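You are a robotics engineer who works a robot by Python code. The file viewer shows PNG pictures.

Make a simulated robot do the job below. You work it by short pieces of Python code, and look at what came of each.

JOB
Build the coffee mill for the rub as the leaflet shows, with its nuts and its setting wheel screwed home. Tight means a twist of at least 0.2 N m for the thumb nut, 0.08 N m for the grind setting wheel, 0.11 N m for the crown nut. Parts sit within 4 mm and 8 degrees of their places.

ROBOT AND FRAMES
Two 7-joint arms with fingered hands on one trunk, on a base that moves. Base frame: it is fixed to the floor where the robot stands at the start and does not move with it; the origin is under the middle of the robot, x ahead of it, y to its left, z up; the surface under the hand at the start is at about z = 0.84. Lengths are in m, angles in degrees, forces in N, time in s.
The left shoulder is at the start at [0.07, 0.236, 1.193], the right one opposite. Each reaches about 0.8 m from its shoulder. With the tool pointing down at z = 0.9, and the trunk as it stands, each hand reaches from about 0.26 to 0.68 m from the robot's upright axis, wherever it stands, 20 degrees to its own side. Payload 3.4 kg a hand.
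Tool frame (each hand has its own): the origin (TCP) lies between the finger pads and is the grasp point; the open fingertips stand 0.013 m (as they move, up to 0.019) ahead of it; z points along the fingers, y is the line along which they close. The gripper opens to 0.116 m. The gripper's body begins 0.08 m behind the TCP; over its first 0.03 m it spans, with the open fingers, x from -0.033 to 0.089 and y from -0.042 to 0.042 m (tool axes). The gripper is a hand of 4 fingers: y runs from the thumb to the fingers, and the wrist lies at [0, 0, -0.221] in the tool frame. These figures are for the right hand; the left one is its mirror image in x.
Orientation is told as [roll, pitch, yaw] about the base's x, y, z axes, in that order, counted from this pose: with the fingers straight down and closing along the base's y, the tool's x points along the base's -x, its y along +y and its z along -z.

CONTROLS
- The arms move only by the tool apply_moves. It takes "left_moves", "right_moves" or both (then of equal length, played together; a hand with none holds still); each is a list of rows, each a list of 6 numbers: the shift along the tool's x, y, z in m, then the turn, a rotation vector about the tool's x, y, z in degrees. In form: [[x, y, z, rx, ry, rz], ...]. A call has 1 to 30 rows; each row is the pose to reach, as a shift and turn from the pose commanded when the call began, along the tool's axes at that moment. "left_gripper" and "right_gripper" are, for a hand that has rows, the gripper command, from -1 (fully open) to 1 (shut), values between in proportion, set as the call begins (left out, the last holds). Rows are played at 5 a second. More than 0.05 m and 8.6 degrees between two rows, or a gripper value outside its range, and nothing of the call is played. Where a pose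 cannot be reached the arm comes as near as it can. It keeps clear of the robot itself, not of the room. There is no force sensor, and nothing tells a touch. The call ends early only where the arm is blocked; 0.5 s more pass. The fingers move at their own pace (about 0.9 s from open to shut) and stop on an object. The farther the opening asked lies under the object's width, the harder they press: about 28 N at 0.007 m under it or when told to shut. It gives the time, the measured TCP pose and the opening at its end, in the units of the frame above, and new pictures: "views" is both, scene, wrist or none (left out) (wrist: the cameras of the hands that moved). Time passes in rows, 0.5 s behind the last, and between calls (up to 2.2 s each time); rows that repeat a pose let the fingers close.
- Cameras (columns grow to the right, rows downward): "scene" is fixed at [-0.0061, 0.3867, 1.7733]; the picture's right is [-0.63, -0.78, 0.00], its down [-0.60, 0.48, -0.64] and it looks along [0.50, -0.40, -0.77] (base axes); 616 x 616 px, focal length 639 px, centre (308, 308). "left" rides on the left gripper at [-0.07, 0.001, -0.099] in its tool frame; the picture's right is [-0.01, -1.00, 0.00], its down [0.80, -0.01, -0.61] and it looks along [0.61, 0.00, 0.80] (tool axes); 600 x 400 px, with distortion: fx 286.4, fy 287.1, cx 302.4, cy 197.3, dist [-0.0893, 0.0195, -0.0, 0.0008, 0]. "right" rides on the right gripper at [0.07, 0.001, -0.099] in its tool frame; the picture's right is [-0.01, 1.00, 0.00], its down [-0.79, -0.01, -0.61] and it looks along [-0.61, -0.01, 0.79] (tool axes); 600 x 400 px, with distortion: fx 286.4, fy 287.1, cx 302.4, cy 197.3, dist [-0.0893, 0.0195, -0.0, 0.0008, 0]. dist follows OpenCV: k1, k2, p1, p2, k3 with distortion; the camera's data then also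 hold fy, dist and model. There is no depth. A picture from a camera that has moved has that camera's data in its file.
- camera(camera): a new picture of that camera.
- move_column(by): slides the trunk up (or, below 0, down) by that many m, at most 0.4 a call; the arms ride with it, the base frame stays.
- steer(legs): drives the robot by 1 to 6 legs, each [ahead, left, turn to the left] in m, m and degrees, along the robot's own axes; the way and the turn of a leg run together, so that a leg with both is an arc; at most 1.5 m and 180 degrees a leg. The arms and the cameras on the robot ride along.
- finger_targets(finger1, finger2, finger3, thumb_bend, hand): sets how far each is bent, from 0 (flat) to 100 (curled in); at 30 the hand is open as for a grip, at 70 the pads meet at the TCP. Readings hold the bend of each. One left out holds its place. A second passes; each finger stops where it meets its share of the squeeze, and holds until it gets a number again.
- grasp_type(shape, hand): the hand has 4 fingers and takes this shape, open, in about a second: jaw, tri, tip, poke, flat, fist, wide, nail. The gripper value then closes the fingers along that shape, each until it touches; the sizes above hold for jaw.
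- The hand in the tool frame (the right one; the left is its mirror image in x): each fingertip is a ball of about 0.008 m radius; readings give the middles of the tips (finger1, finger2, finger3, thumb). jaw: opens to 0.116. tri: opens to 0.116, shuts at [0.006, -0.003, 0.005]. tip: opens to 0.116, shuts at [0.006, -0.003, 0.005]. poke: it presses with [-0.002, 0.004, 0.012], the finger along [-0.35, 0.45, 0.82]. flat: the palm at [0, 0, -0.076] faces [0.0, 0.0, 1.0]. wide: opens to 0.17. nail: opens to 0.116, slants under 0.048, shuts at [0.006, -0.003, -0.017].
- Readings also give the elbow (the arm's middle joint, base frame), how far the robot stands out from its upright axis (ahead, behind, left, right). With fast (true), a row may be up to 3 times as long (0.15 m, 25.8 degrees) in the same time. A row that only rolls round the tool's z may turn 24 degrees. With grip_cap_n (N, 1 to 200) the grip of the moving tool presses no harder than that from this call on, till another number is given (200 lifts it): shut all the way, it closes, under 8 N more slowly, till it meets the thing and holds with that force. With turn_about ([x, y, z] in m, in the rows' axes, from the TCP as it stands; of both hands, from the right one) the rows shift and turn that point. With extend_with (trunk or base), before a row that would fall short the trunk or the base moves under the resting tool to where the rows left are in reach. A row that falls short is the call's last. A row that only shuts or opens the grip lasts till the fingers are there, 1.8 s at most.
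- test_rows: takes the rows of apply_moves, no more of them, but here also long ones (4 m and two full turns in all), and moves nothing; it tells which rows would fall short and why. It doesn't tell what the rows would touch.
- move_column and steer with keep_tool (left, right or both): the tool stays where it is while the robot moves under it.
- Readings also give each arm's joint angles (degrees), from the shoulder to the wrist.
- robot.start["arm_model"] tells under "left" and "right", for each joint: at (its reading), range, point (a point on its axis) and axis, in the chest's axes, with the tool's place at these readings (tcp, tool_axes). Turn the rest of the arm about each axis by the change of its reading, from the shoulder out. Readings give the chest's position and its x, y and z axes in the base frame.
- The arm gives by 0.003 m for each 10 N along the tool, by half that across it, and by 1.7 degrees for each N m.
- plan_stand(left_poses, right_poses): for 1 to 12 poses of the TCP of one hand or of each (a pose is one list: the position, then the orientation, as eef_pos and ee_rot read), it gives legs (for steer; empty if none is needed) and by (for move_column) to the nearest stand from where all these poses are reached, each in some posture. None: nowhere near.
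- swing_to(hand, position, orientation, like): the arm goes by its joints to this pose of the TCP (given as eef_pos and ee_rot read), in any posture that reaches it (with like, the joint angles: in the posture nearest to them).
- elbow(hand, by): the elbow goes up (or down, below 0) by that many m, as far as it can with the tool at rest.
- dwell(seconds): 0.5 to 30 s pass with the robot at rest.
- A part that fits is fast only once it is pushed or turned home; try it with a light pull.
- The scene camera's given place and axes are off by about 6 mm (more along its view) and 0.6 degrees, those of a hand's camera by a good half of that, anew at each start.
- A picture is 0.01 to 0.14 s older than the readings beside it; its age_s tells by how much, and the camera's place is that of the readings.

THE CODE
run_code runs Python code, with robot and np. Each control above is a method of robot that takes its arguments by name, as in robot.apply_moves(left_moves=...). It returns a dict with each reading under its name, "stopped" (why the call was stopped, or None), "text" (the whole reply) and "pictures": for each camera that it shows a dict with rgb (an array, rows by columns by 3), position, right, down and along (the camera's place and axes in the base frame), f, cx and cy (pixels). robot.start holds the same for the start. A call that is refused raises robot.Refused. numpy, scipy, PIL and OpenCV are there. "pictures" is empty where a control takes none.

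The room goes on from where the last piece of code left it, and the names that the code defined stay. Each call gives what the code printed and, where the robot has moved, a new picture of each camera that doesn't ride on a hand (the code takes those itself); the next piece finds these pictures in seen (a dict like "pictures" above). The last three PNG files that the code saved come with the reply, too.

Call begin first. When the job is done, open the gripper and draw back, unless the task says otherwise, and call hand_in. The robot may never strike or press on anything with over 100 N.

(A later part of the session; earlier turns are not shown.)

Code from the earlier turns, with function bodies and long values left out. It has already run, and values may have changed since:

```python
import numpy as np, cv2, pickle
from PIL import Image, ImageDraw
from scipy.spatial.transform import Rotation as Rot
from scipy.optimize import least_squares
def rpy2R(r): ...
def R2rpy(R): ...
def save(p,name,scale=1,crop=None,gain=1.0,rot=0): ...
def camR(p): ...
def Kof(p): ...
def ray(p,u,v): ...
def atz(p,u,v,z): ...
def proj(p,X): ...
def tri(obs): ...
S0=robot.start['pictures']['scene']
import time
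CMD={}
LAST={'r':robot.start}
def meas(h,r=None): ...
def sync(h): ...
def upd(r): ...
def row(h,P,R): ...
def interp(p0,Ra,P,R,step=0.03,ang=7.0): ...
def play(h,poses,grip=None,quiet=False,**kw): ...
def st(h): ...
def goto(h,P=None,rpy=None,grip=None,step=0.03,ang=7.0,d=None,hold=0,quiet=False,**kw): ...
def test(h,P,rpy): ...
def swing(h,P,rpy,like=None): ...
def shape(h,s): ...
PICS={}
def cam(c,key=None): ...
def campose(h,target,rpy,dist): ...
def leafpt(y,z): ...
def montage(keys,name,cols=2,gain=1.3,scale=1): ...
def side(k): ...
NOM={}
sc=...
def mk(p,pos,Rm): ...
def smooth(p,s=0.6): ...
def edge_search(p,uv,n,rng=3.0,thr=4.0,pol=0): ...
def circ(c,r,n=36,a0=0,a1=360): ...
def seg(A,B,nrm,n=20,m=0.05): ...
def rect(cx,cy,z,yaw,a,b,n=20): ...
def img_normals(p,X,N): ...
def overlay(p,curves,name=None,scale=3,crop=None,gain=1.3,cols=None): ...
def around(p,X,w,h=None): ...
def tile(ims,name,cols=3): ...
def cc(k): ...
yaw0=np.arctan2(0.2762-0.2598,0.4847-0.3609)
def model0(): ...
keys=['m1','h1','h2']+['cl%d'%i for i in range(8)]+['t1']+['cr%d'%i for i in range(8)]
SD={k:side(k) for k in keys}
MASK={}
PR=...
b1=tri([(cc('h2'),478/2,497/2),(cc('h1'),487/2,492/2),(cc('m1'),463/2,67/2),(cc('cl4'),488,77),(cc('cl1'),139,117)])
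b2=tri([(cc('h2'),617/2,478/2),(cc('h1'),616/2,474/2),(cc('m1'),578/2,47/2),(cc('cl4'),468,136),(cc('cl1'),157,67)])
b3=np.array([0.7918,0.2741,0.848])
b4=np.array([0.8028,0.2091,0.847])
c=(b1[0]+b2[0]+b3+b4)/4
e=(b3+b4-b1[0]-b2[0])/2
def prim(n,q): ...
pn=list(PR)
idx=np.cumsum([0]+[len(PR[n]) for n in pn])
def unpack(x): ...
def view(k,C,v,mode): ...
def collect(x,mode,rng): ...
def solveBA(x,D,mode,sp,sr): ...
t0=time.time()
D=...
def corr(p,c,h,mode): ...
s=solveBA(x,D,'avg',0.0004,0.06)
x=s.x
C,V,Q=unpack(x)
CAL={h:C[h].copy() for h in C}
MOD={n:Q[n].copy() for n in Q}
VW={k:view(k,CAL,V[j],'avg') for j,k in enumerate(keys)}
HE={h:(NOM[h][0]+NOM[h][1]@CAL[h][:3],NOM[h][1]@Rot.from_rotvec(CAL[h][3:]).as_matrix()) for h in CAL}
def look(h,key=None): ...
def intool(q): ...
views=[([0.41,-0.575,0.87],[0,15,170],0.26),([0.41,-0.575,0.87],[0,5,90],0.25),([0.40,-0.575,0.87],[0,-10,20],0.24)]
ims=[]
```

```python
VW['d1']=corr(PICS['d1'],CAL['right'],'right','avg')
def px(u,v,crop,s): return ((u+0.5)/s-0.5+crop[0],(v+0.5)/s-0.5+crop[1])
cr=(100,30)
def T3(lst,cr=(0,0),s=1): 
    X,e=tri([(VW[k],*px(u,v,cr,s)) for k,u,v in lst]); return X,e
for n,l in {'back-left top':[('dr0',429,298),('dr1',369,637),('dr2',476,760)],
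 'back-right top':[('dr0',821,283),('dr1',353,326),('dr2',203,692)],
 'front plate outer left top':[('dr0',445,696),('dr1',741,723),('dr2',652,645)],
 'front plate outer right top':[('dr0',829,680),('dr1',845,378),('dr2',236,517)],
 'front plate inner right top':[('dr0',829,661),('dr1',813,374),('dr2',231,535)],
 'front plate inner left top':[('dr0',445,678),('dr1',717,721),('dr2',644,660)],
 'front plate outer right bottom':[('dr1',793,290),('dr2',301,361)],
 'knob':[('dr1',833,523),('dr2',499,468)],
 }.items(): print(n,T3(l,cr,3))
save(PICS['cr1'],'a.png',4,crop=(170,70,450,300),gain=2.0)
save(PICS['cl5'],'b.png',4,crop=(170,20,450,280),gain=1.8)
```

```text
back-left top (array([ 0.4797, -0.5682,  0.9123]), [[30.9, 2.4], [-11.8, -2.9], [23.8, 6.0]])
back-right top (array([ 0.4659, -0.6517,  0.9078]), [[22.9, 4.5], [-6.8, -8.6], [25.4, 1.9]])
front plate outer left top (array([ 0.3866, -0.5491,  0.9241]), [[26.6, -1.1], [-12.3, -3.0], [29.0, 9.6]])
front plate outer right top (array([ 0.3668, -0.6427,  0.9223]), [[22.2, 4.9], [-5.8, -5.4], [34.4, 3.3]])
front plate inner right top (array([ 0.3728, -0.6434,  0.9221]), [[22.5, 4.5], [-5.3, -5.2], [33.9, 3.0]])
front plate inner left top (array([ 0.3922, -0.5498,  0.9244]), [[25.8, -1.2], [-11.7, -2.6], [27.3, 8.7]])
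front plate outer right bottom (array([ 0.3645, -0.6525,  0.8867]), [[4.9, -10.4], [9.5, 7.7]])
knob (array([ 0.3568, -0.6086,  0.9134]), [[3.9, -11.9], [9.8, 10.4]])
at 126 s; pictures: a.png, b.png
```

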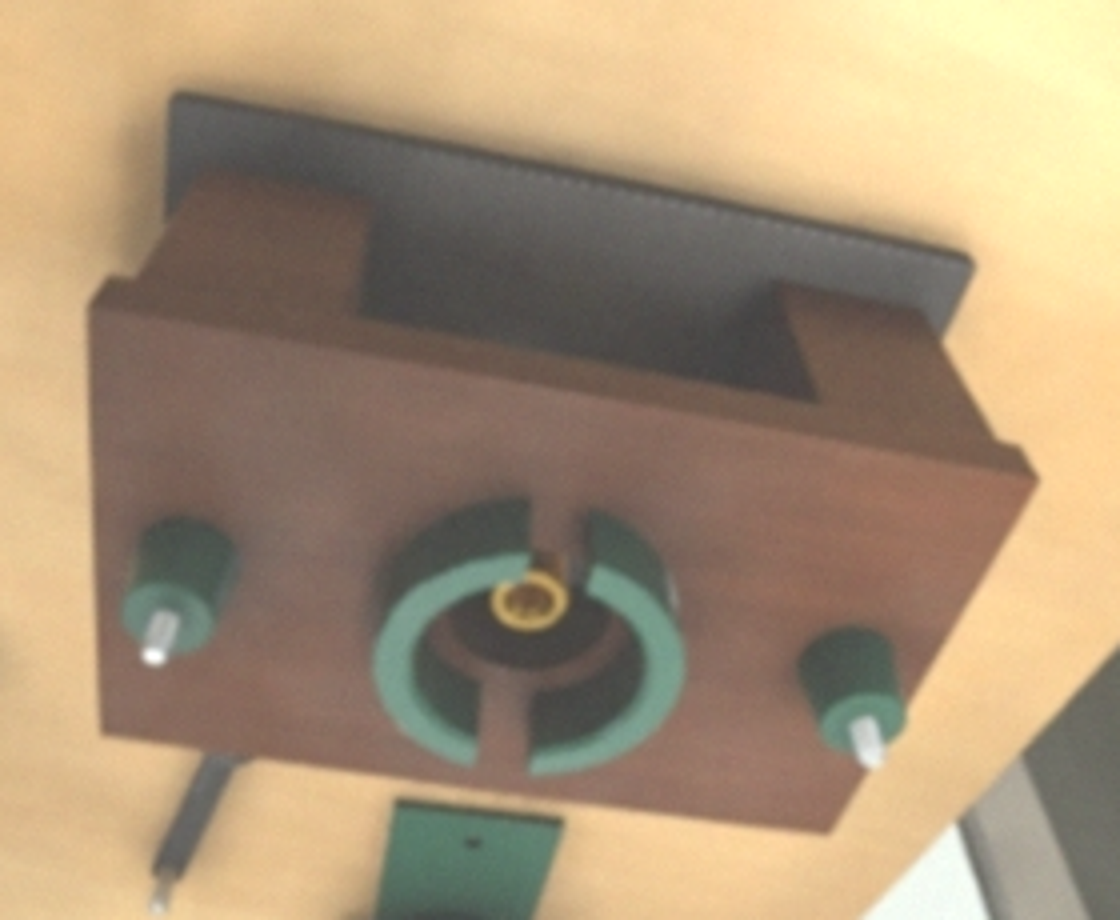

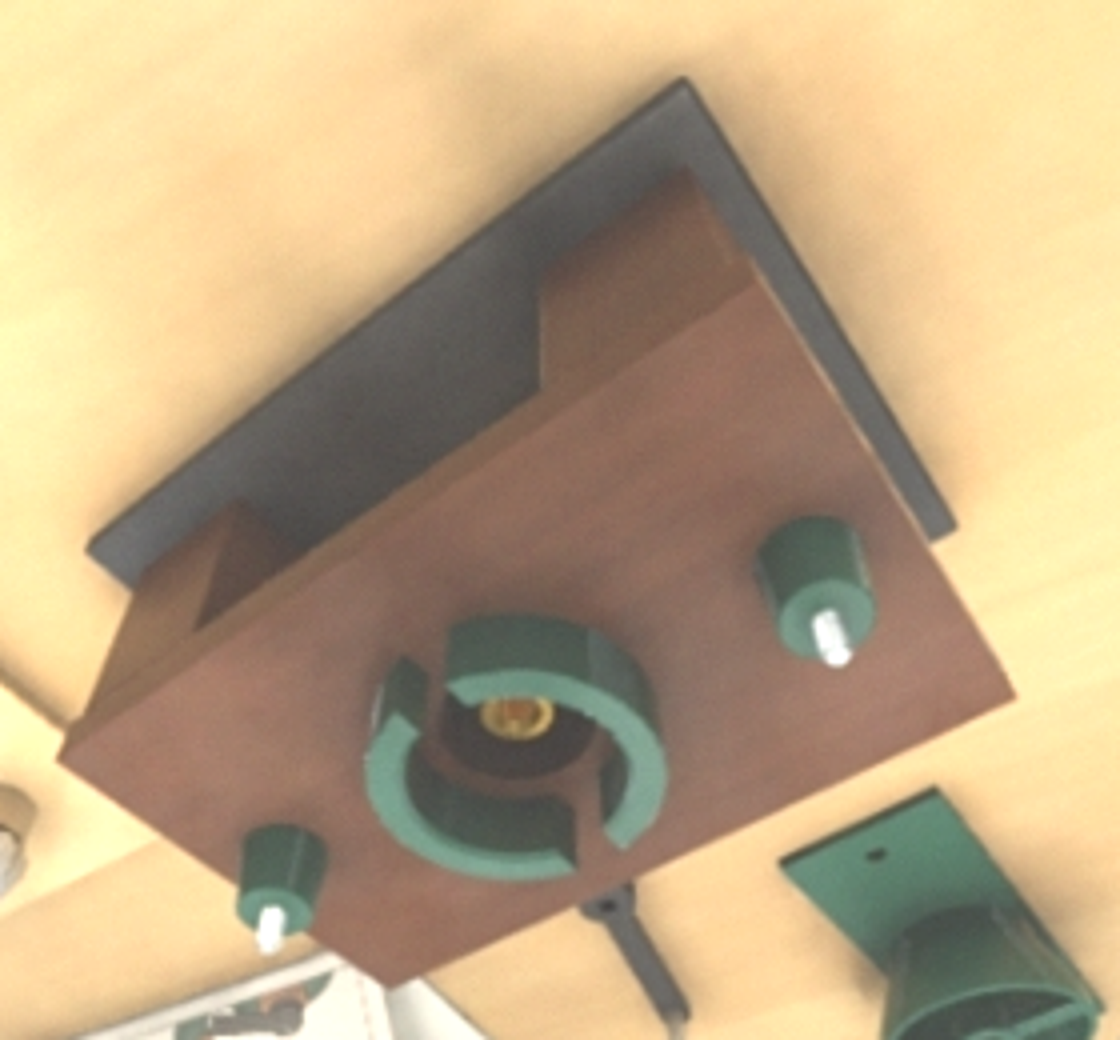

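```python
PT={'back-left top':[('dr0',429,298),('dr1',369,637),('dr2',476,760)],
 'back-right top':[('dr0',821,283),('dr1',353,326),('dr2',203,692)],
 'front plate outer left top':[('dr0',445,696),('dr1',741,723),('dr2',652,645)],
 'front plate outer right top':[('dr0',829,680),('dr1',845,378),('dr2',236,517)],
 'front plate inner right top':[('dr0',829,661),('dr1',813,374),('dr2',231,535)],
 'front plate inner left top':[('dr0',445,678),('dr1',717,721),('dr2',644,660)]}
for n,l in PT.items():
    X,e=T3(l[:2],cr,3); print(n,X,e,'dr2 at same z',atz(VW['dr2'],*px(*l[2][1:],cr,3),X[2]),'in d1',proj(VW['d1'],X)*2)
for k in('dr0','dr1','dr2'): print(k,VW[k]['position'],VW[k]['T'][0],PICS[k]['age_s'])
print(LAST['r']['text'])
a=Image.fromarray(np.asarray(S0['rgb'])).crop((470,160,616,300)).resize((584,560),Image.BICUBIC)
b=Image.fromarray(np.asarray(seen['scene']['rgb'])).crop((470,160,616,300)).resize((584,560),Image.BICUBIC)
tile([a,b],'a.png',2)
```

```text
back-left top [ 0.4819 -0.5413  0.8844] [[-0.2, 0.5], [-0.4, -0.3]] dr2 at same z [ 0.5329 -0.5815  0.8844] in d1 [535.4502 569.0877]
back-right top [ 0.4684 -0.6397  0.8903] [[-0.3, 0.4], [-0.5, -0.3]] dr2 at same z [ 0.5052 -0.678   0.8903] in d1 [352.067  557.3097]
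front plate outer left top [ 0.3723 -0.5195  0.8988] [[-0.3, 0.8], [-0.6, -0.6]] dr2 at same z [ 0.4178 -0.5574  0.8988] in d1 [564.6512 406.6021]
front plate outer right top [ 0.357  -0.6296  0.8991] [[-0.4, 1.2], [-1.3, -1.0]] dr2 at same z [ 0.4005 -0.6675  0.8991] in d1 [311.5029 378.242 ]
front plate inner right top [ 0.364  -0.6303  0.8991] [[-0.3, 0.7], [-0.7, -0.6]] dr2 at same z [ 0.4076 -0.6684  0.8991] in d1 [313.7145 392.5767]
front plate inner left top [ 0.3795 -0.5217  0.9003] [[-0.2, 0.5], [-0.4, -0.4]] dr2 at same z [ 0.4234 -0.5575  0.9003] in d1 [559.992  422.5705]
dr0 [ 0.5065 -0.5931  1.1074] [ 0.4665 -0.5846  0.9965] 0.021
dr1 [ 0.4092 -0.7088  1.0768] [ 0.4105 -0.6486  0.9751] 0.026
dr2 [ 0.2342 -0.636   1.0284] [ 0.3143 -0.6081  0.9461] 0.047
t: 125.7
left_eef_pos: [0.3988, 0.4187, 1.1007]
left_ee_rot: [0.0, -0.3, -0.2]
left_grip_width: 0.0001
left_shape: jaw
left_bend: [72.0, 71.0, 72.0, 71.0]
left_fingertips: [[-0.019, 0.0038, 0.0053], [0.0188, 0.0048, 0.0034], [0.0182, -0.0039, 0.0057], [-0.0195, -0.0055, 0.0039]]
left_joint angles: [109.0, 83.2, -85.9, 104.6, -81.6, 111.2, -67.1]
left_elbow: [0.1302, 0.5044, 1.2098]
right_eef_pos: [0.3136, -0.6081, 0.9456]
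right_ee_rot: [-0.1, -10.2, 20.1]
right_grip_width: 0.1689
right_shape: wide
right_bend: [0.0, 0.0, 0.0, 2.0]
right_fingertips: [[0.0195, 0.0948, -0.0135], [-0.0183, 0.0935, -0.0132], [-0.0189, -0.094, -0.0131], [0.0191, -0.0937, -0.0126]]
right_joint angles: [97.3, 111.9, -98.3, 93.9, -86.5, 80.4, 51.5]
right_elbow: [-0.0045, -0.5016, 1.1728]
right joints allow a turn about the tool's z of: [120.0, -220.0]
trunk travel left (down, up): [-0.697, 0.243]
robot x, y, heading: [-0.0009, -0.003, -0.0]
stands out: [0.494, 0.263, 0.564, 0.716]
chest position: [0.0022, 0.0004, 1.186]
chest axes: [[1.0, 0.0, -0.0015], [0.0, 1.0, 0.0005], [0.0015, -0.0005, 1.0]]
at 126 s; pictures: a.png
```

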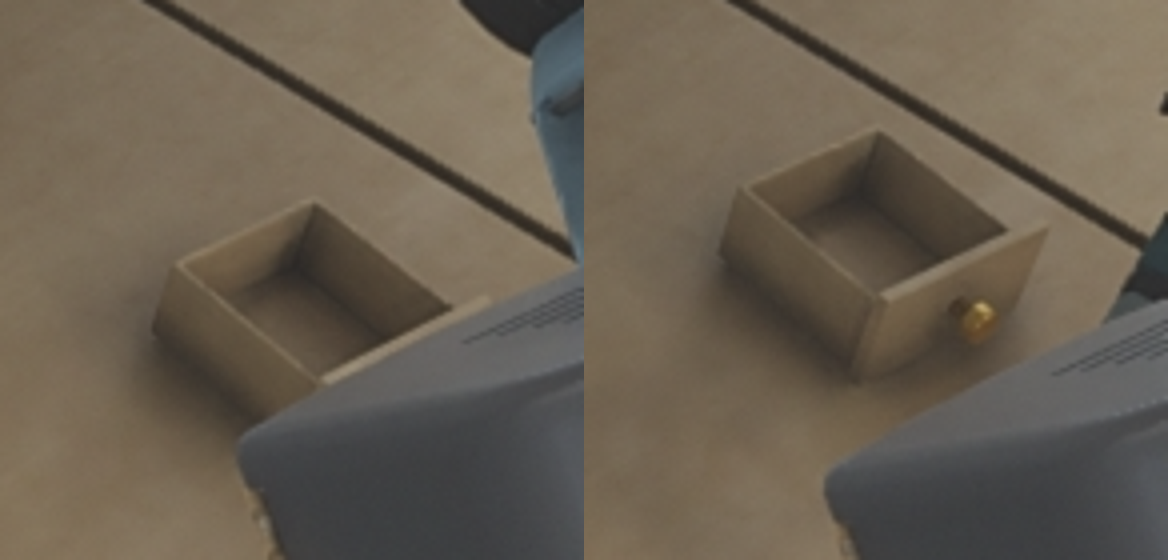

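```python
MC=np.array([0.4339,0.1697,0]); MY=0.1352
def Rz(a): return Rot.from_euler('z',a).as_matrix()
def loc(X): return Rz(MY).T@(np.array(X)-MC)
def wor(x,y,z): return MC+Rz(MY)@np.array([x,y,z])
for n,(a,b) in {'open R bottom':((372,205),(240,498)),'open L bottom':((778,283),(541,281)),'base FR':((176,97),(87,551)),'base FL':((973,262),(685,84)),'studR':((153,654),(268,944)),'studL':((873,760),(838,658)),'postR top':((165,615),(274,912)),'postL top':((862,722),(826,617))}.items():
    X,e=tri([(VW['cr1'],*px(*a,(170,70),4)),(VW['cl5'],*px(*b,(170,20),4))]); print(n,loc(X),e)
goto('right',[0.36,-0.61,1.0],[0,0,30],quiet=True)
views=[([0.45,-0.615,0.87],[0,5,60],0.27),([0.46,-0.615,0.87],[0,15,170],0.27)]
for i,(t,rpy,d) in enumerate(views):
    P=campose('right',t,rpy,d); print(P)
    goto('right',P,rpy,hold=2)
    if LAST.get('bad'): break
    p=look('right','dr%d'%(i+3)); save(p,'%s.png'%'abc'[i],3,crop=(100,30,500,330),gain=1.4)
```

```text
open R bottom [-0.059  -0.0523  0.8543] [[0.2, -0.6], [0.2, 0.5]]
open L bottom [-0.0598  0.0524  0.8575] [[-0.3, 0.6], [-0.3, -0.7]]
base FR [-0.0746 -0.1025  0.8517] [[-0.2, 0.5], [-0.2, -0.4]]
base FL [-0.0741  0.1035  0.8498] [[-0.1, 0.2], [-0.1, -0.2]]
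studR [ 0.0005 -0.0784  0.9586] [[0.1, -0.4], [0.1, 0.3]]
studL [0.0003 0.0777 0.9599] [[-0.1, 0.4], [-0.1, -0.4]]
postR top [ 0.0005 -0.0788  0.9478] [[-0.1, 0.3], [-0.1, -0.2]]
postL top [0.0001 0.0779 0.9482] [[0.0, -0.1], [0.1, 0.2]]
[ 0.4087 -0.6886  0.9921]
right t 128.5 pos [ 0.4082 -0.688   0.9937] rot [0.0, 4.7, 60.0] dp_mm [-0.5  0.6  1.6] drot [ 0.3 -0.2  0. ] w 0.1689 q [94.1, 74.8, -88.9, 44.2, -97.6, 94.2, -1.2]
[ 0.5211 -0.6248  1.0049]
right t 133.0 pos [ 0.5203 -0.6251  1.007 ] rot [0.0, 15.0, 169.8] dp_mm [-0.8 -0.3  2.1] drot [-0.   0.  -0.2] w 0.1689 q [89.9, 71.0, -83.3, 51.4, -91.5, 80.3, -99.8]
at 133 s; pictures: scene, a.png, b.png
```

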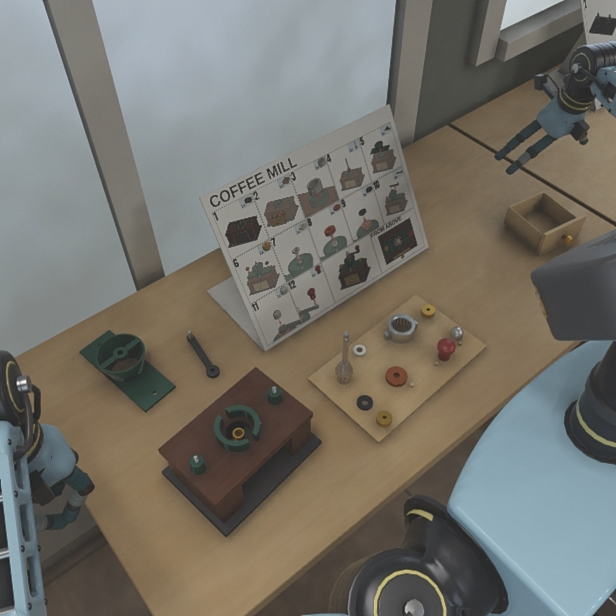

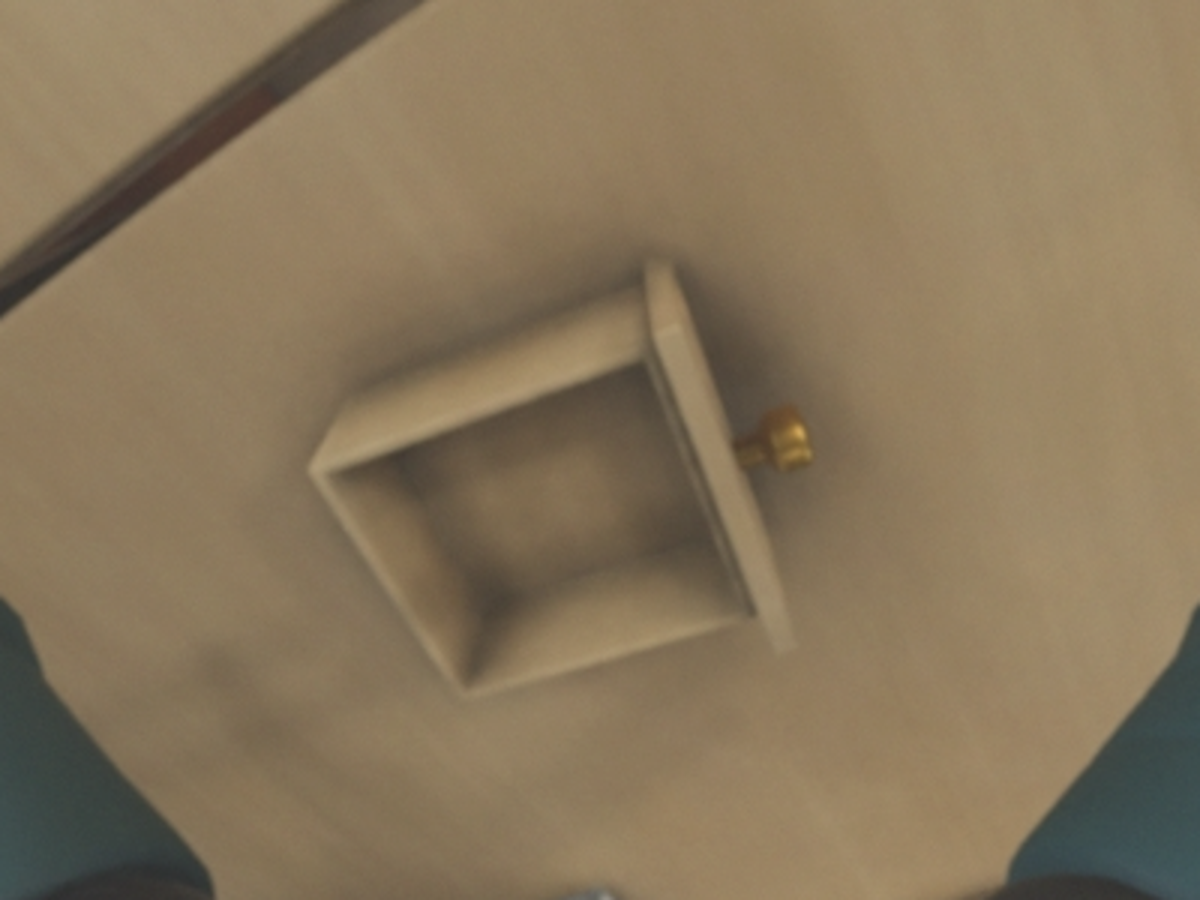

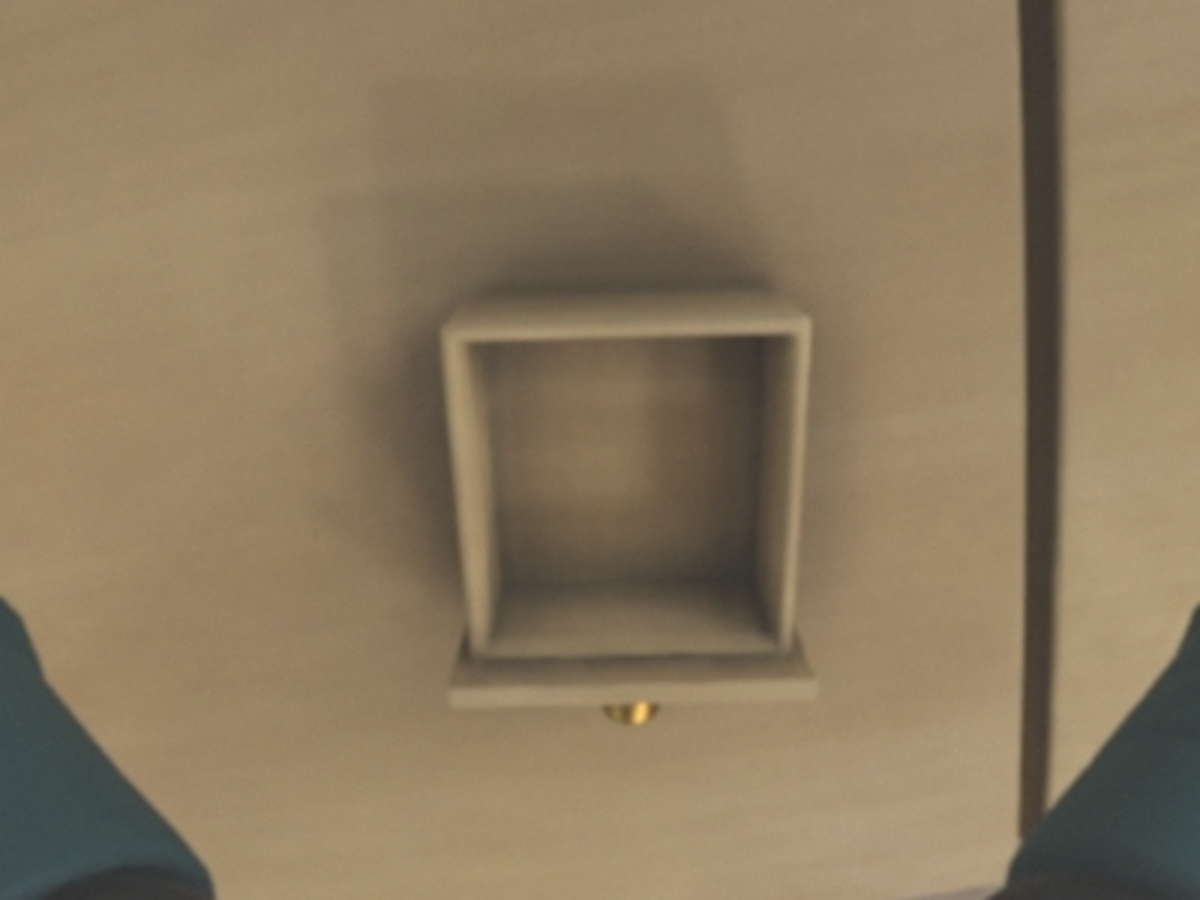

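```python
PT={'back-left top':[('dr4',441,328),('dr3',466,698),('dr2',476,760)],
 'back-right top':[('dr4',811,316),('dr3',306,467),('dr2',203,692)],
 'front plate outer left top':[('dr4',450,708),('dr3',796,647),('dr2',652,645)],
 'front plate outer right top':[('dr4',817,697),('dr3',682,326),('dr2',236,517)],
 'front plate inner right top':[('dr4',817,679),('dr3',654,334),('dr2',231,535)],
 'front plate inner left top':[('dr4',449,690),('dr3',776,654),('dr2',644,660)],
 'plate outer right bottom':[('dr3',671,258),('dr2',301,361)],
 'knob':[('dr3',790,438),('dr2',499,470)]}
DR={}
for n,l in PT.items():
    X,e=T3(l,cr,3); print(n,X,e); DR[n]=X
shape('left','wide')
t=wor(-0.06,0,0.885)
for rpy,d in(([0,20,175],0.22),([0,15,160],0.22),([0,25,150],0.22)):
    P=campose('left',t,rpy,d); print(P,rpy)
    ps=interp(*CMD['left'],np.array([0.30,0.25,1.0]),rpy2R([0,0,90]),0.5,90)+[(P,rpy2R(rpy))]
    print(robot.test_rows(left_moves=[row('left',*q) for q in ps])['text'])
```

```text
back-left top [ 0.5263 -0.5819  0.8869] [[1.0, 0.5], [-0.9, 0.7], [0.8, -0.5]]
back-right top [ 0.5115 -0.6792  0.8869] [[-0.3, 0.2], [-0.3, 0.1], [-0.2, -0.1]]
front plate outer left top [ 0.4166 -0.5576  0.8996] [[0.6, -0.5], [0.4, 0.5], [0.2, 0.0]]
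front plate outer right top [ 0.3992 -0.6672  0.9   ] [[-0.4, 0.5], [-0.7, -0.4], [0.0, -0.0]]
front plate inner right top [ 0.406  -0.6682  0.9   ] [[0.1, 0.2], [-0.3, 0.3], [-0.0, -0.3]]
front plate inner left top [ 0.423  -0.5584  0.9001] [[-0.2, -0.1], [0.4, 0.7], [-0.8, -0.6]]
plate outer right bottom [ 0.3982 -0.6659  0.8439] [[-0.0, 0.1], [-0.0, -0.0]]
knob [ 0.3909 -0.6097  0.8735] [[0.1, 0.5], [-0.4, -0.5]]
[0.289  0.1701 0.9333] [0, 20, 175]
left hand would fall short: row 1, 2 (row 1: joint 4 at its end (1 is at the shoulder); short by 0.007 m and 3.0 degrees; the last pose is in reach with the trunk moved by 0.15 m; with extend_with the robot looks for a place from which the rows are in reach)
left fingertips at the last pose, as now bent (base frame): [[0.259, 0.085, 0.934], [0.294, 0.08, 0.948], [0.311, 0.254, 0.945], [0.275, 0.261, 0.935]]
[0.2983 0.1904 0.9406] [0, 15, 160]
left hand would fall short: row 1, 2 (row 1: joint 4 at its end (1 is at the shoulder); short by 0.007 m and 3.0 degrees; the last pose is in reach with the trunk moved by 0.15 m; with extend_with the robot looks for a place from which the rows are in reach)
left fingertips at the last pose, as now bent (base frame): [[0.248, 0.116, 0.943], [0.281, 0.101, 0.954], [0.342, 0.265, 0.951], [0.308, 0.282, 0.944]]
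[0.2972 0.2074 0.9257] [0, 25, 150]
left hand would fall short: row 1, 2 (row 1: joint 4 at its end (1 is at the shoulder); short by 0.007 m and 3.0 degrees; the last pose is in reach with the trunk moved by 0.15 m; with extend_with the robot looks for a place from which the rows are in reach)
left fingertips at the last pose, as now bent (base frame): [[0.234, 0.142, 0.925], [0.262, 0.124, 0.942], [0.351, 0.274, 0.939], [0.323, 0.296, 0.926]]
at 134 s; pictures: scene
```

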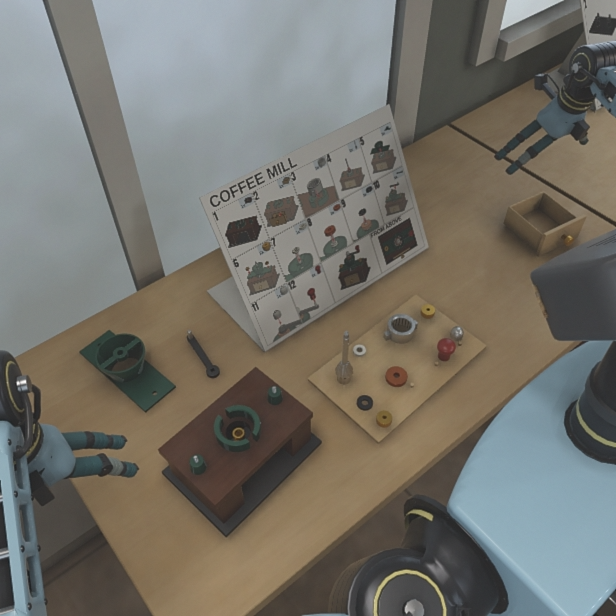

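```python
goto('right',[0.36,-0.40,1.03],[0,0,80],quiet=True)
goto('right',[0.32,-0.25,1.0],[0,-10,20],quiet=True)
views=[([0.42,-0.20,0.865],[0,-15,20],0.22),([0.42,-0.07,0.885],[0,-20,25],0.23),(wor(-0.06,0,0.885),[0,-20,22],0.225)]
for i,(t,rpy,d) in enumerate(views):
    P=campose('right',t,rpy,d); print(P)
    r=test('right',P,rpy)
    if 'every row' not in r['text']: continue
    goto('right',P,rpy,hold=2)
    if LAST.get('bad'): break
    p=look('right','low%d'%i); save(p,'%s.png'%'abc'[i],3,crop=(100,20,500,350),gain=1.5,rot=0)
```

```text
!!! STOPPED/SHORT None 
 t: 139.8
left_eef_pos: [0.3984, 0.4195, 1.1006]
left_ee_rot: [0.0, -0.4, -0.2]
left_grip_width: 0.1688
left_shape: wide
left_bend: [0.0, 0.0, 2.0, 0.0]
left_fingertips: [[-0.0191, 0.0941, -0.0125], [0.0201, 0.0946, -0.0128], [0.0193, -0.0908, -0.011], [-0.0187, -0.0942, -0.0134]]
left_joint angles: [107.2, 83.7, -84.9, 105.3, -82.0, 110.5, -67.1]
left_elbow: [0.1252, 0.5058, 1.2137]
right_eef_pos: [0.3274, -0.2753, 1.0057]
right_ee_rot: [-0.5, -8.2, 30.4]
right_grip_width: 0.1689
right_shape: wide
right_bend: [0.0, 0.0, 0.0, 2.0]
right_fingertips: [[0.0195, 0.0948, -0.0135], [-0.0183, 0.0935, -0.0132], [-0.0189, -0.094, -0.0131], [0.0191, -0.0937, -0.0126]]
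right_joint angles: [84.8, 92.0, -
[ 0.3439 -0.2288  0.9206]
right hand would fall short: row 1 (row 1: joint 4 at its end (1 is at the shoulder); short by 0.086 m and 11.0 degrees; the last pose is in reach with the trunk moved by 0.05 m; with extend_with the robot looks for a place from which the rows are in reach)
right fingertips at the last pose, as now bent (base frame): [[0.293, -0.147, 0.928], [0.327, -0.135, 0.938], [0.39, -0.312, 0.938], [0.356, -0.324, 0.928]]
[ 0.3349 -0.1108  0.9387]
right hand would fall short: row 1 (row 1: joint 4 at its end (1 is at the shoulder); short by 0.173 m and 13.0 degrees; the last pose is in reach with the trunk moved by 0.05 m; with extend_with the robot looks for a place from which the rows are in reach)
right fingertips at the last pose, as now bent (base frame): [[0.277, -0.034, 0.944], [0.309, -0.019, 0.957], [0.388, -0.19, 0.958], [0.355, -0.205, 0.944]]
[0.2913 0.1269 0.936 ]
right hand would fall short: row 1 (row 1: joint 4 at its end (1 is at the shoulder); short by 0.405 m and 15.0 degrees; another posture of the arm reaches the last pose; with extend_with the robot looks for a place from which the rows are in reach)
right fingertips at the last pose, as now bent (base frame): [[0.239, 0.207, 0.941], [0.272, 0.22, 0.954], [0.341, 0.045, 0.954], [0.308, 0.032, 0.941]]
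at 140 s; pictures: scene
```

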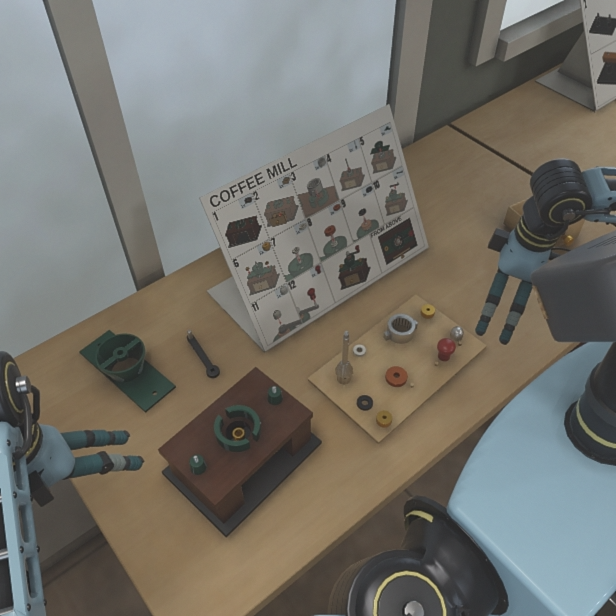

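```python
LAST['bad']=False
def column(by,keep=None):
    z0=LAST['r']['chest position'][2]
    a=dict(by=float(by))
    if keep: a['keep_tool']=keep
    r=upd(robot.move_column(**a))
    for h in('left','right'):
        if keep not in(h,'both'): CMD[h]=(CMD[h][0]+[0,0,by],CMD[h][1])
        st(h)
    print('chest',z0,r['chest position'],r['stopped']); return r
column(0.12)
for i,(t,rpy,d) in enumerate(views):
    P=campose('right',t,rpy,d); print(P)
    if i==0: goto('right',[0.33,-0.23,1.0],[0,-10,20],quiet=True)
    r=test('right',P,rpy)
    if 'every row' not in r['text']: continue
    goto('right',P,rpy,hold=2)
    if LAST.get('bad'): break
    p=look('right','low%d'%i); save(p,'%s.png'%'abc'[i],3,crop=(100,20,500,350),gain=1.5,rot=0)
    goto('right',d=[-0.03,0,0.03],quiet=True)
```

```text
left t 141.7 pos [0.3987 0.4202 1.2213] rot [0.0, -0.3, -0.2] dp_mm [-1.3  0.2  1.3] drot [-0.  -0.3 -0.2] w 0.1688 q [107.2, 83.7, -84.9, 105.3, -82.0, 110.5, -67.1]
right t 141.7 pos [ 0.3281 -0.2753  1.1253] rot [-0.7, -8.3, 29.9] dp_mm [ 0.7  0.  -0.4] drot [-0.1 -0.2 -0.5] w 0.1689 q [84.9, 92.1, -76.9, 143.9, -87.1, 87.2, 112.1]
chest 1.1923 [0.0016, 0.0013, 1.3124] None
[ 0.3439 -0.2288  0.9206]
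!!! STOPPED/SHORT None 
 t: 142.2
left_eef_pos: [0.3992, 0.4198, 1.2215]
left_ee_rot: [0.0, -0.3, -0.2]
left_grip_width: 0.1688
left_shape: wide
left_bend: [0.0, 0.0, 2.0, 0.0]
left_fingertips: [[-0.0191, 0.0941, -0.0125], [0.0201, 0.0946, -0.0128], [0.0193, -0.0908, -0.011], [-0.0187, -0.0942, -0.0134]]
left_joint angles: [107.3, 83.7, -84.9, 105.2, -82.0, 110.6, -67.1]
left_elbow: [0.123, 0.507, 1.332]
right_eef_pos: [0.3302, -0.2717, 1.1166]
right_ee_rot: [-0.6, -8.2, 29.4]
right_grip_width: 0.1689
right_shape: wide
right_bend: [0.0, 0.0, 0.0, 2.0]
right_fingertips: [[0.0195, 0.0948, -0.0135], [-0.0183, 0.0935, -0.0132], [-0.0189, -0.094, -0.0131], [0.0191, -0.0937, -0.0126]]
right_joint angles: [83.7, 91.0, -77.
right hand would fall short: row 1 (row 1: joint 4 at its end (1 is at the shoulder); short by 0.171 m and 10.0 degrees; another posture of the arm reaches the last pose; with extend_with the robot looks for a place from which the rows are in reach)
right fingertips at the last pose, as now bent (base frame): [[0.291, -0.148, 0.928], [0.326, -0.136, 0.938], [0.39, -0.312, 0.938], [0.355, -0.325, 0.928]]
[ 0.3349 -0.1108  0.9387]
right hand would fall short: row 1 (row 1: joint 4 at its end (1 is at the shoulder); short by 0.228 m and 12.0 degrees; another posture of the arm reaches the last pose; with extend_with the robot looks for a place from which the rows are in reach)
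right fingertips at the last pose, as now bent (base frame): [[0.275, -0.035, 0.944], [0.307, -0.02, 0.957], [0.387, -0.191, 0.957], [0.354, -0.206, 0.944]]
[0.2913 0.1269 0.936 ]
right hand would fall short: row 1 (row 1: joint 4 at its end (1 is at the shoulder); short by 0.435 m and 14.0 degrees; another posture of the arm reaches the last pose; with extend_with the robot looks for a place from which the rows are in reach)
right fingertips at the last pose, as now bent (base frame): [[0.236, 0.205, 0.942], [0.269, 0.219, 0.955], [0.339, 0.044, 0.955], [0.306, 0.031, 0.942]]
at 142 s; pictures: scene
```

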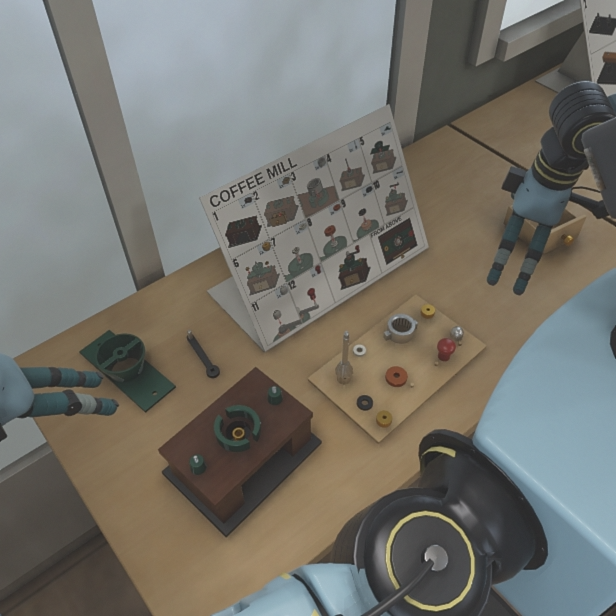

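```python
LAST['bad']=False
goto('right',[0.38,-0.27,1.08],[0,-8,25],quiet=True)
goto('right',[0.36,-0.25,0.99],[0,-10,20])
for i,(t,rpy,d) in enumerate(views):
    if LAST.get('bad'): break
    P=campose('right',t,rpy,d); print(P)
    r=test('right',P,rpy)
    if 'every row' not in r['text']: continue
    goto('right',P,rpy,hold=2)
    if LAST.get('bad'): break
    p=look('right','low%d'%i); save(p,'%s.png'%'abc'[i],3,crop=(100,20,500,350),gain=1.5,rot=0)
    goto('right',d=[-0.02,0,0.02],quiet=True)
```

```text
right t 144.7 pos [ 0.3593 -0.2478  0.9893] rot [0.2, -10.1, 20.1] dp_mm [-0.7  2.2 -0.7] drot [ 0.2 -0.   0.1] w 0.1689 q [66.5, 79.3, -89.0, 135.5, -115.5, 69.7, 129.9]
[ 0.3439 -0.2288  0.9206]
every row is in reach
right fingertips at the last pose, as now bent (base frame): [[0.291, -0.148, 0.928], [0.326, -0.136, 0.938], [0.39, -0.312, 0.938], [0.355, -0.325, 0.928]]
right t 145.7 pos [ 0.3438 -0.2273  0.9199] rot [0.1, -14.9, 19.9] dp_mm [-0.1  1.5 -0.7] drot [ 0.1  0.1 -0.1] w 0.1689 q [59.3, 74.6, -98.7, 133.4, -136.4, 59.2, 141.3]
[ 0.3349 -0.1108  0.9387]
every row is in reach
right fingertips at the last pose, as now bent (base frame): [[0.275, -0.035, 0.944], [0.307, -0.02, 0.958], [0.387, -0.191, 0.957], [0.354, -0.206, 0.944]]
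right t 148.2 pos [ 0.3365 -0.1117  0.9406] rot [0.2, -19.9, 24.8] dp_mm [ 1.6 -0.9  1.9] drot [ 0.1  0.2 -0.1] w 0.1689 q [58.8, 53.9, -97.9, 136.3, -145.4, 72.5, 156.0]
[0.2913 0.1269 0.936 ]
every row is in reach
right fingertips at the last pose, as now bent (base frame): [[0.236, 0.206, 0.942], [0.269, 0.219, 0.955], [0.339, 0.044, 0.955], [0.306, 0.031, 0.942]]
right t 151.1 pos [0.2904 0.1252 0.9382] rot [0.1, -19.9, 22.0] dp_mm [-0.9 -1.7  2.2] drot [0.  0.1 0. ] w 0.1689 q [50.4, -0.8, -95.8, 104.5, -149.4, 92.6, 172.1]
at 152 s; pictures: scene, a.png, b.png, c.png
```

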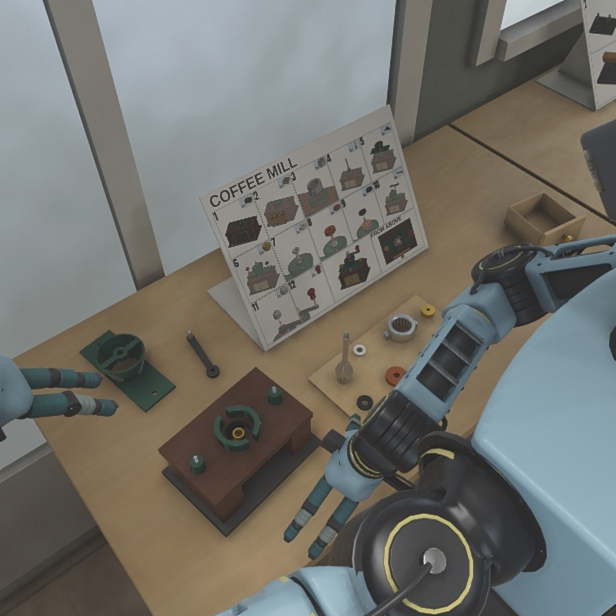

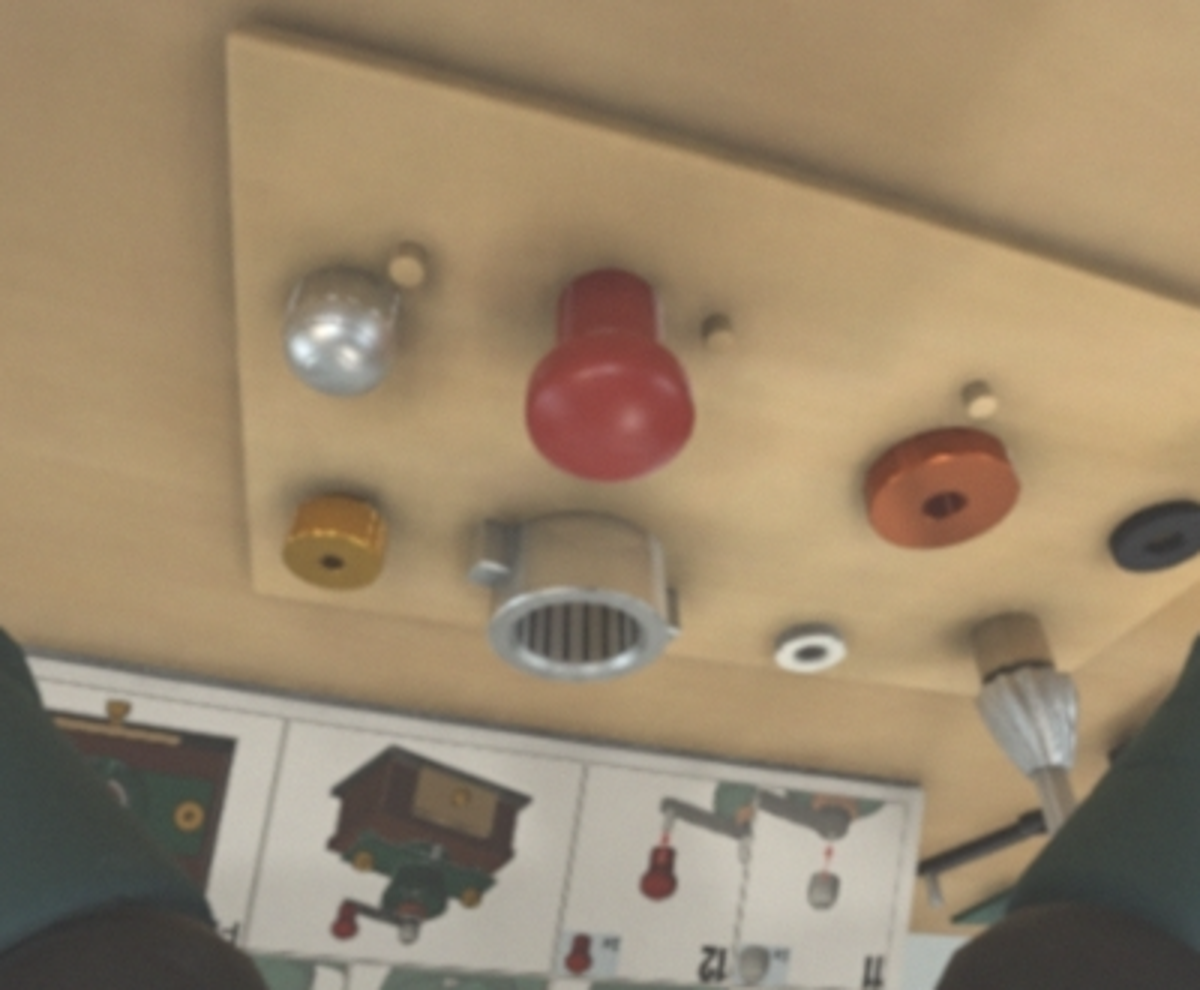

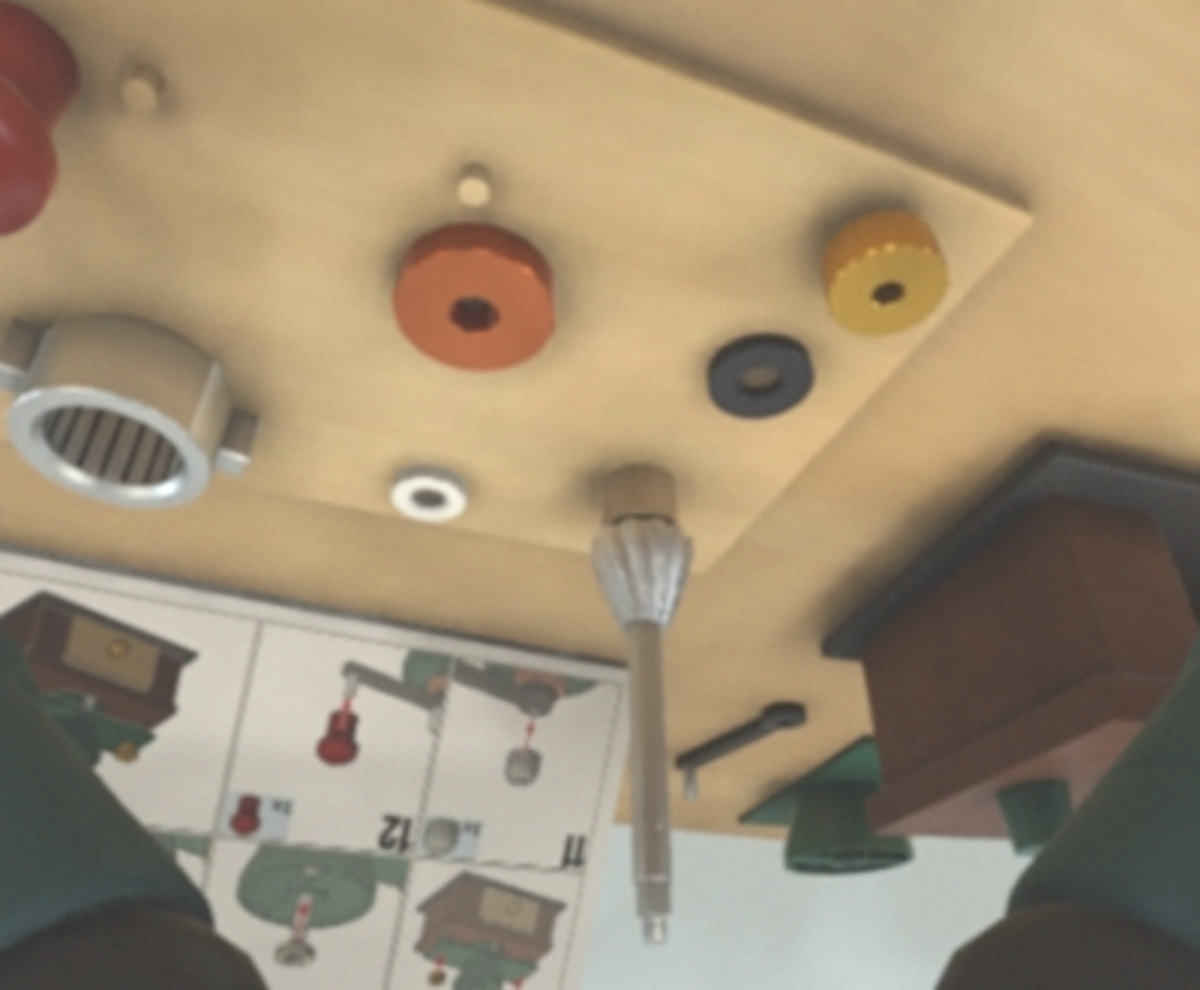

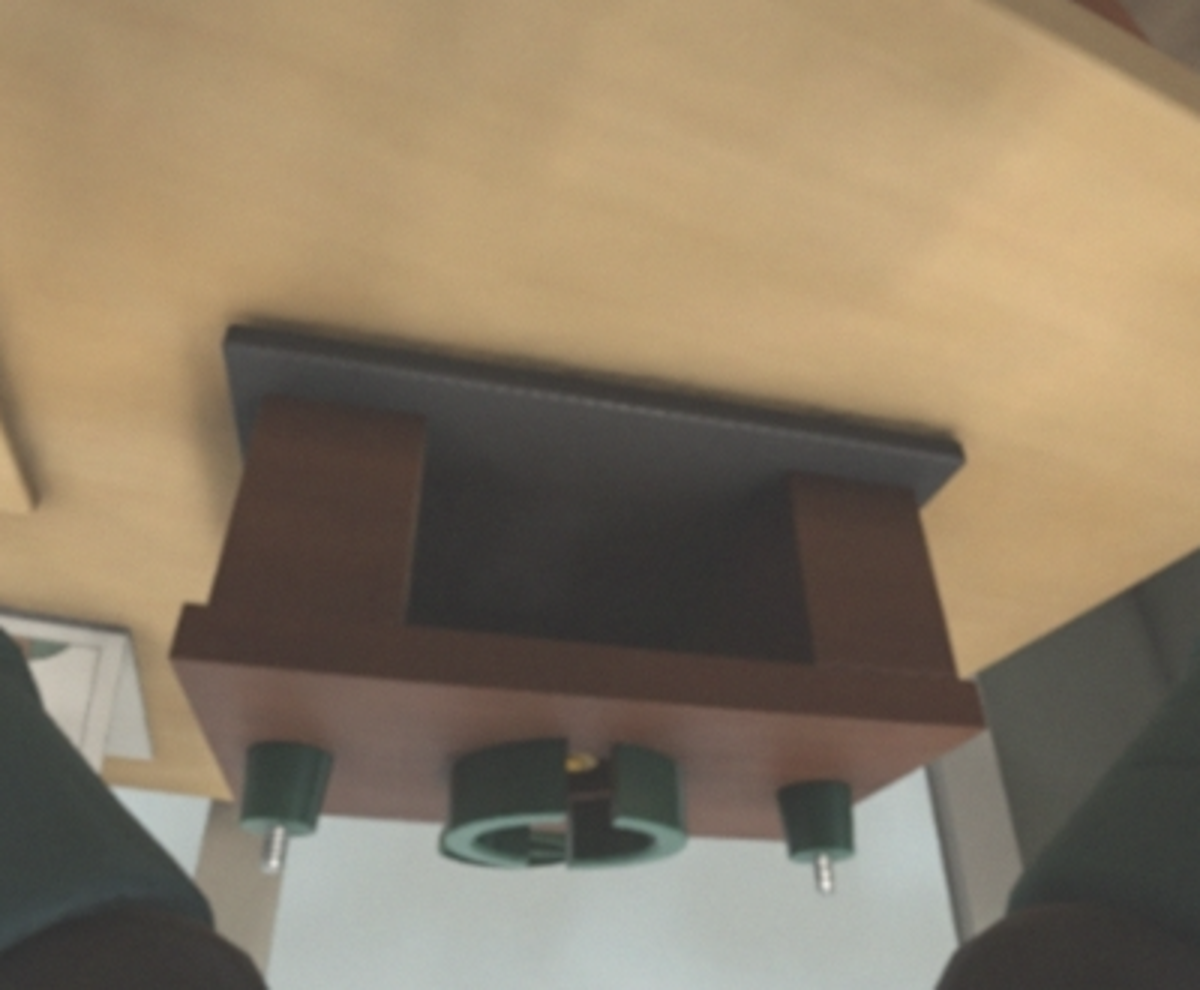

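```python
def atplane(p,u,v,P0,n):
    o,r=ray(p,u,v); return o+r*((np.array(P0)-o)@n)/(r@n)
ex=Rz(MY)[:,0]
q=VW['low2']; c2=(100,20)
for n,uv in {'open R bottom':(427,417),'open L bottom':(792,472),'open R top':(408,624),'open L top':(814,663),'top R':(170,657),'top L':(986,728),'topplate R bottom':(183,602)}.items():
    print(n,loc(atplane(q,*px(*uv,c2,3),wor(-0.060,0,0),ex)))
for n,uv in {'base R top':(223,343),'base L top':(966,459),'base R bot':(229,325),'base L bot':(957,440)}.items():
    print(n,loc(atplane(q,*px(*uv,c2,3),wor(-0.074,0,0),ex)), loc(atz(q,*px(*uv,c2,3),0.8385)))
for n,uv in {'studR':(270,870),'studL':(825,891)}.items():
    print(n,loc(atplane(q,*px(*uv,c2,3),wor(0,0,0),ex)))
print(loc(tri([(VW['cr1'],*px(372,205,(170,70),4)),(q,*px(427,417,c2,3)),(VW['cl5'],*px(240,498,(170,20),4))])[0]))
print(loc(tri([(VW['cr1'],*px(778,283,(170,70),4)),(q,*px(792,472,c2,3)),(VW['cl5'],*px(541,270,(170,20),4))])[0]))
print(loc(tri([(VW['cr1'],*px(172,100,(170,70),4)),(q,*px(223,343,c2,3)),(VW['cl5'],*px(87,551,(170,20),4))])[0]))
print(LAST['r']['right_elbow'],LAST['r']['right_joint angles'])
for pit in (0,-10,-20):
  for yaw in (7.7,187.7):
    pp=pit if yaw<90 else -pit
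    r=robot.plan_stand(right_poses=[list(wor(-0.155,0,0.89))+[0,pp,yaw],list(wor(-0.10,0,0.885))+[0,pp,yaw]]); print(pit,yaw,r['text'])
```

```text
open R bottom [-0.06   -0.0516  0.8535]
open L bottom [-0.06    0.0544  0.8537]
open R top [-0.06   -0.0494  0.9152]
open L top [-0.06    0.0524  0.9147]
top R [-0.06   -0.0987  0.9291]
top L [-0.06    0.1     0.9289]
topplate R bottom [-0.06   -0.0992  0.9158]
base R top [-0.074  -0.1038  0.8508] [-0.0605 -0.1083  0.8385]
base L top [-0.074   0.1053  0.8501] [-0.0614  0.1167  0.8385]
base R bot [-0.074  -0.1038  0.8444] [-0.0678 -0.1059  0.8385]
base L bot [-0.074   0.1041  0.8431] [-0.0692  0.1083  0.8385]
studR [ 0.     -0.0775  0.9602]
studL [-0.      0.0786  0.9592]
[-0.0588 -0.0522  0.8533]
[-0.0601  0.0535  0.8544]
[-0.0737 -0.1037  0.8505]
[0.2708, -0.2009, 1.1291] [48.3, -1.5, -94.0, 108.8, -150.8, 98.2, 172.6]
0 7.7 legs: [[0.0, 0.075, 0.0]]
by: 0.0
0 187.7 legs: [[0.0, 0.075, 0.0]]
by: 0.0
-10 7.7 legs: []
by: -0.1
-10 187.7 legs: []
by: -0.1
-20 7.7 legs: []
by: -0.1
-20 187.7 legs: []
by: -0.1
at 152 s; pictures: scene
```

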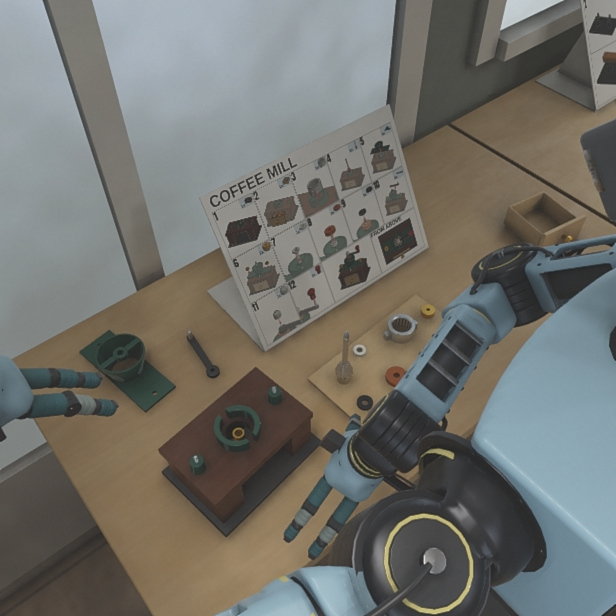

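```python
goto('right',[0.30,0.12,1.02],[0,-5,60],quiet=True)
goto('right',[0.33,0.10,1.04],[0,5,187.7])
column(-0.12,keep='both')
print(LAST['r']['right_elbow'])
for pit in(5,10):
    ps=[(wor(-0.19,0,1.0),rpy2R([0,pit,187.7])),(wor(-0.19,0,0.895),rpy2R([0,pit,187.7])),(wor(-0.092,0,0.895),rpy2R([0,pit,187.7])),(wor(-0.092,0,0.88),rpy2R([0,pit,187.7]))]
    print(robot.test_rows(right_moves=[row('right',*q) for q in ps])['text'])
```

```text
right t 158.5 pos [0.3311 0.0994 1.0389] rot [0.0, 5.1, -172.5] dp_mm [ 1.1 -0.6 -1.1] drot [ 0.  -0.1 -0.2] w 0.1689 q [78.6, 0.2, -90.4, 101.3, -106.5, 92.0, 3.3]
left t 161.2 pos [0.3991 0.4214 1.2222] rot [-0.1, -0.3, -0.2] dp_mm [-0.9  1.4  2.2] drot [-0.1 -0.3 -0.2] w 0.1688 q [159.0, 67.6, -129.9, 89.9, -66.9, 115.2, -71.4]
right t 161.2 pos [0.3295 0.0993 1.0413] rot [0.0, 5.1, -172.5] dp_mm [-0.5 -0.7  1.3] drot [ 0.  -0.1 -0.2] w 0.1689 q [88.6, -1.6, -77.2, 100.7, -94.3, 103.2, 3.6]
chest 1.3117 [0.004, 0.0032, 1.1942] None
[0.3467, -0.2009, 1.1943]
every row is in reach
right fingertips at the last pose, as now bent (base frame): [[0.373, 0.067, 0.894], [0.336, 0.062, 0.891], [0.311, 0.248, 0.891], [0.348, 0.253, 0.895]]
every row is in reach
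right fingertips at the last pose, as now bent (base frame): [[0.372, 0.066, 0.896], [0.335, 0.061, 0.889], [0.31, 0.248, 0.89], [0.347, 0.253, 0.896]]
at 161 s; pictures: scene
```

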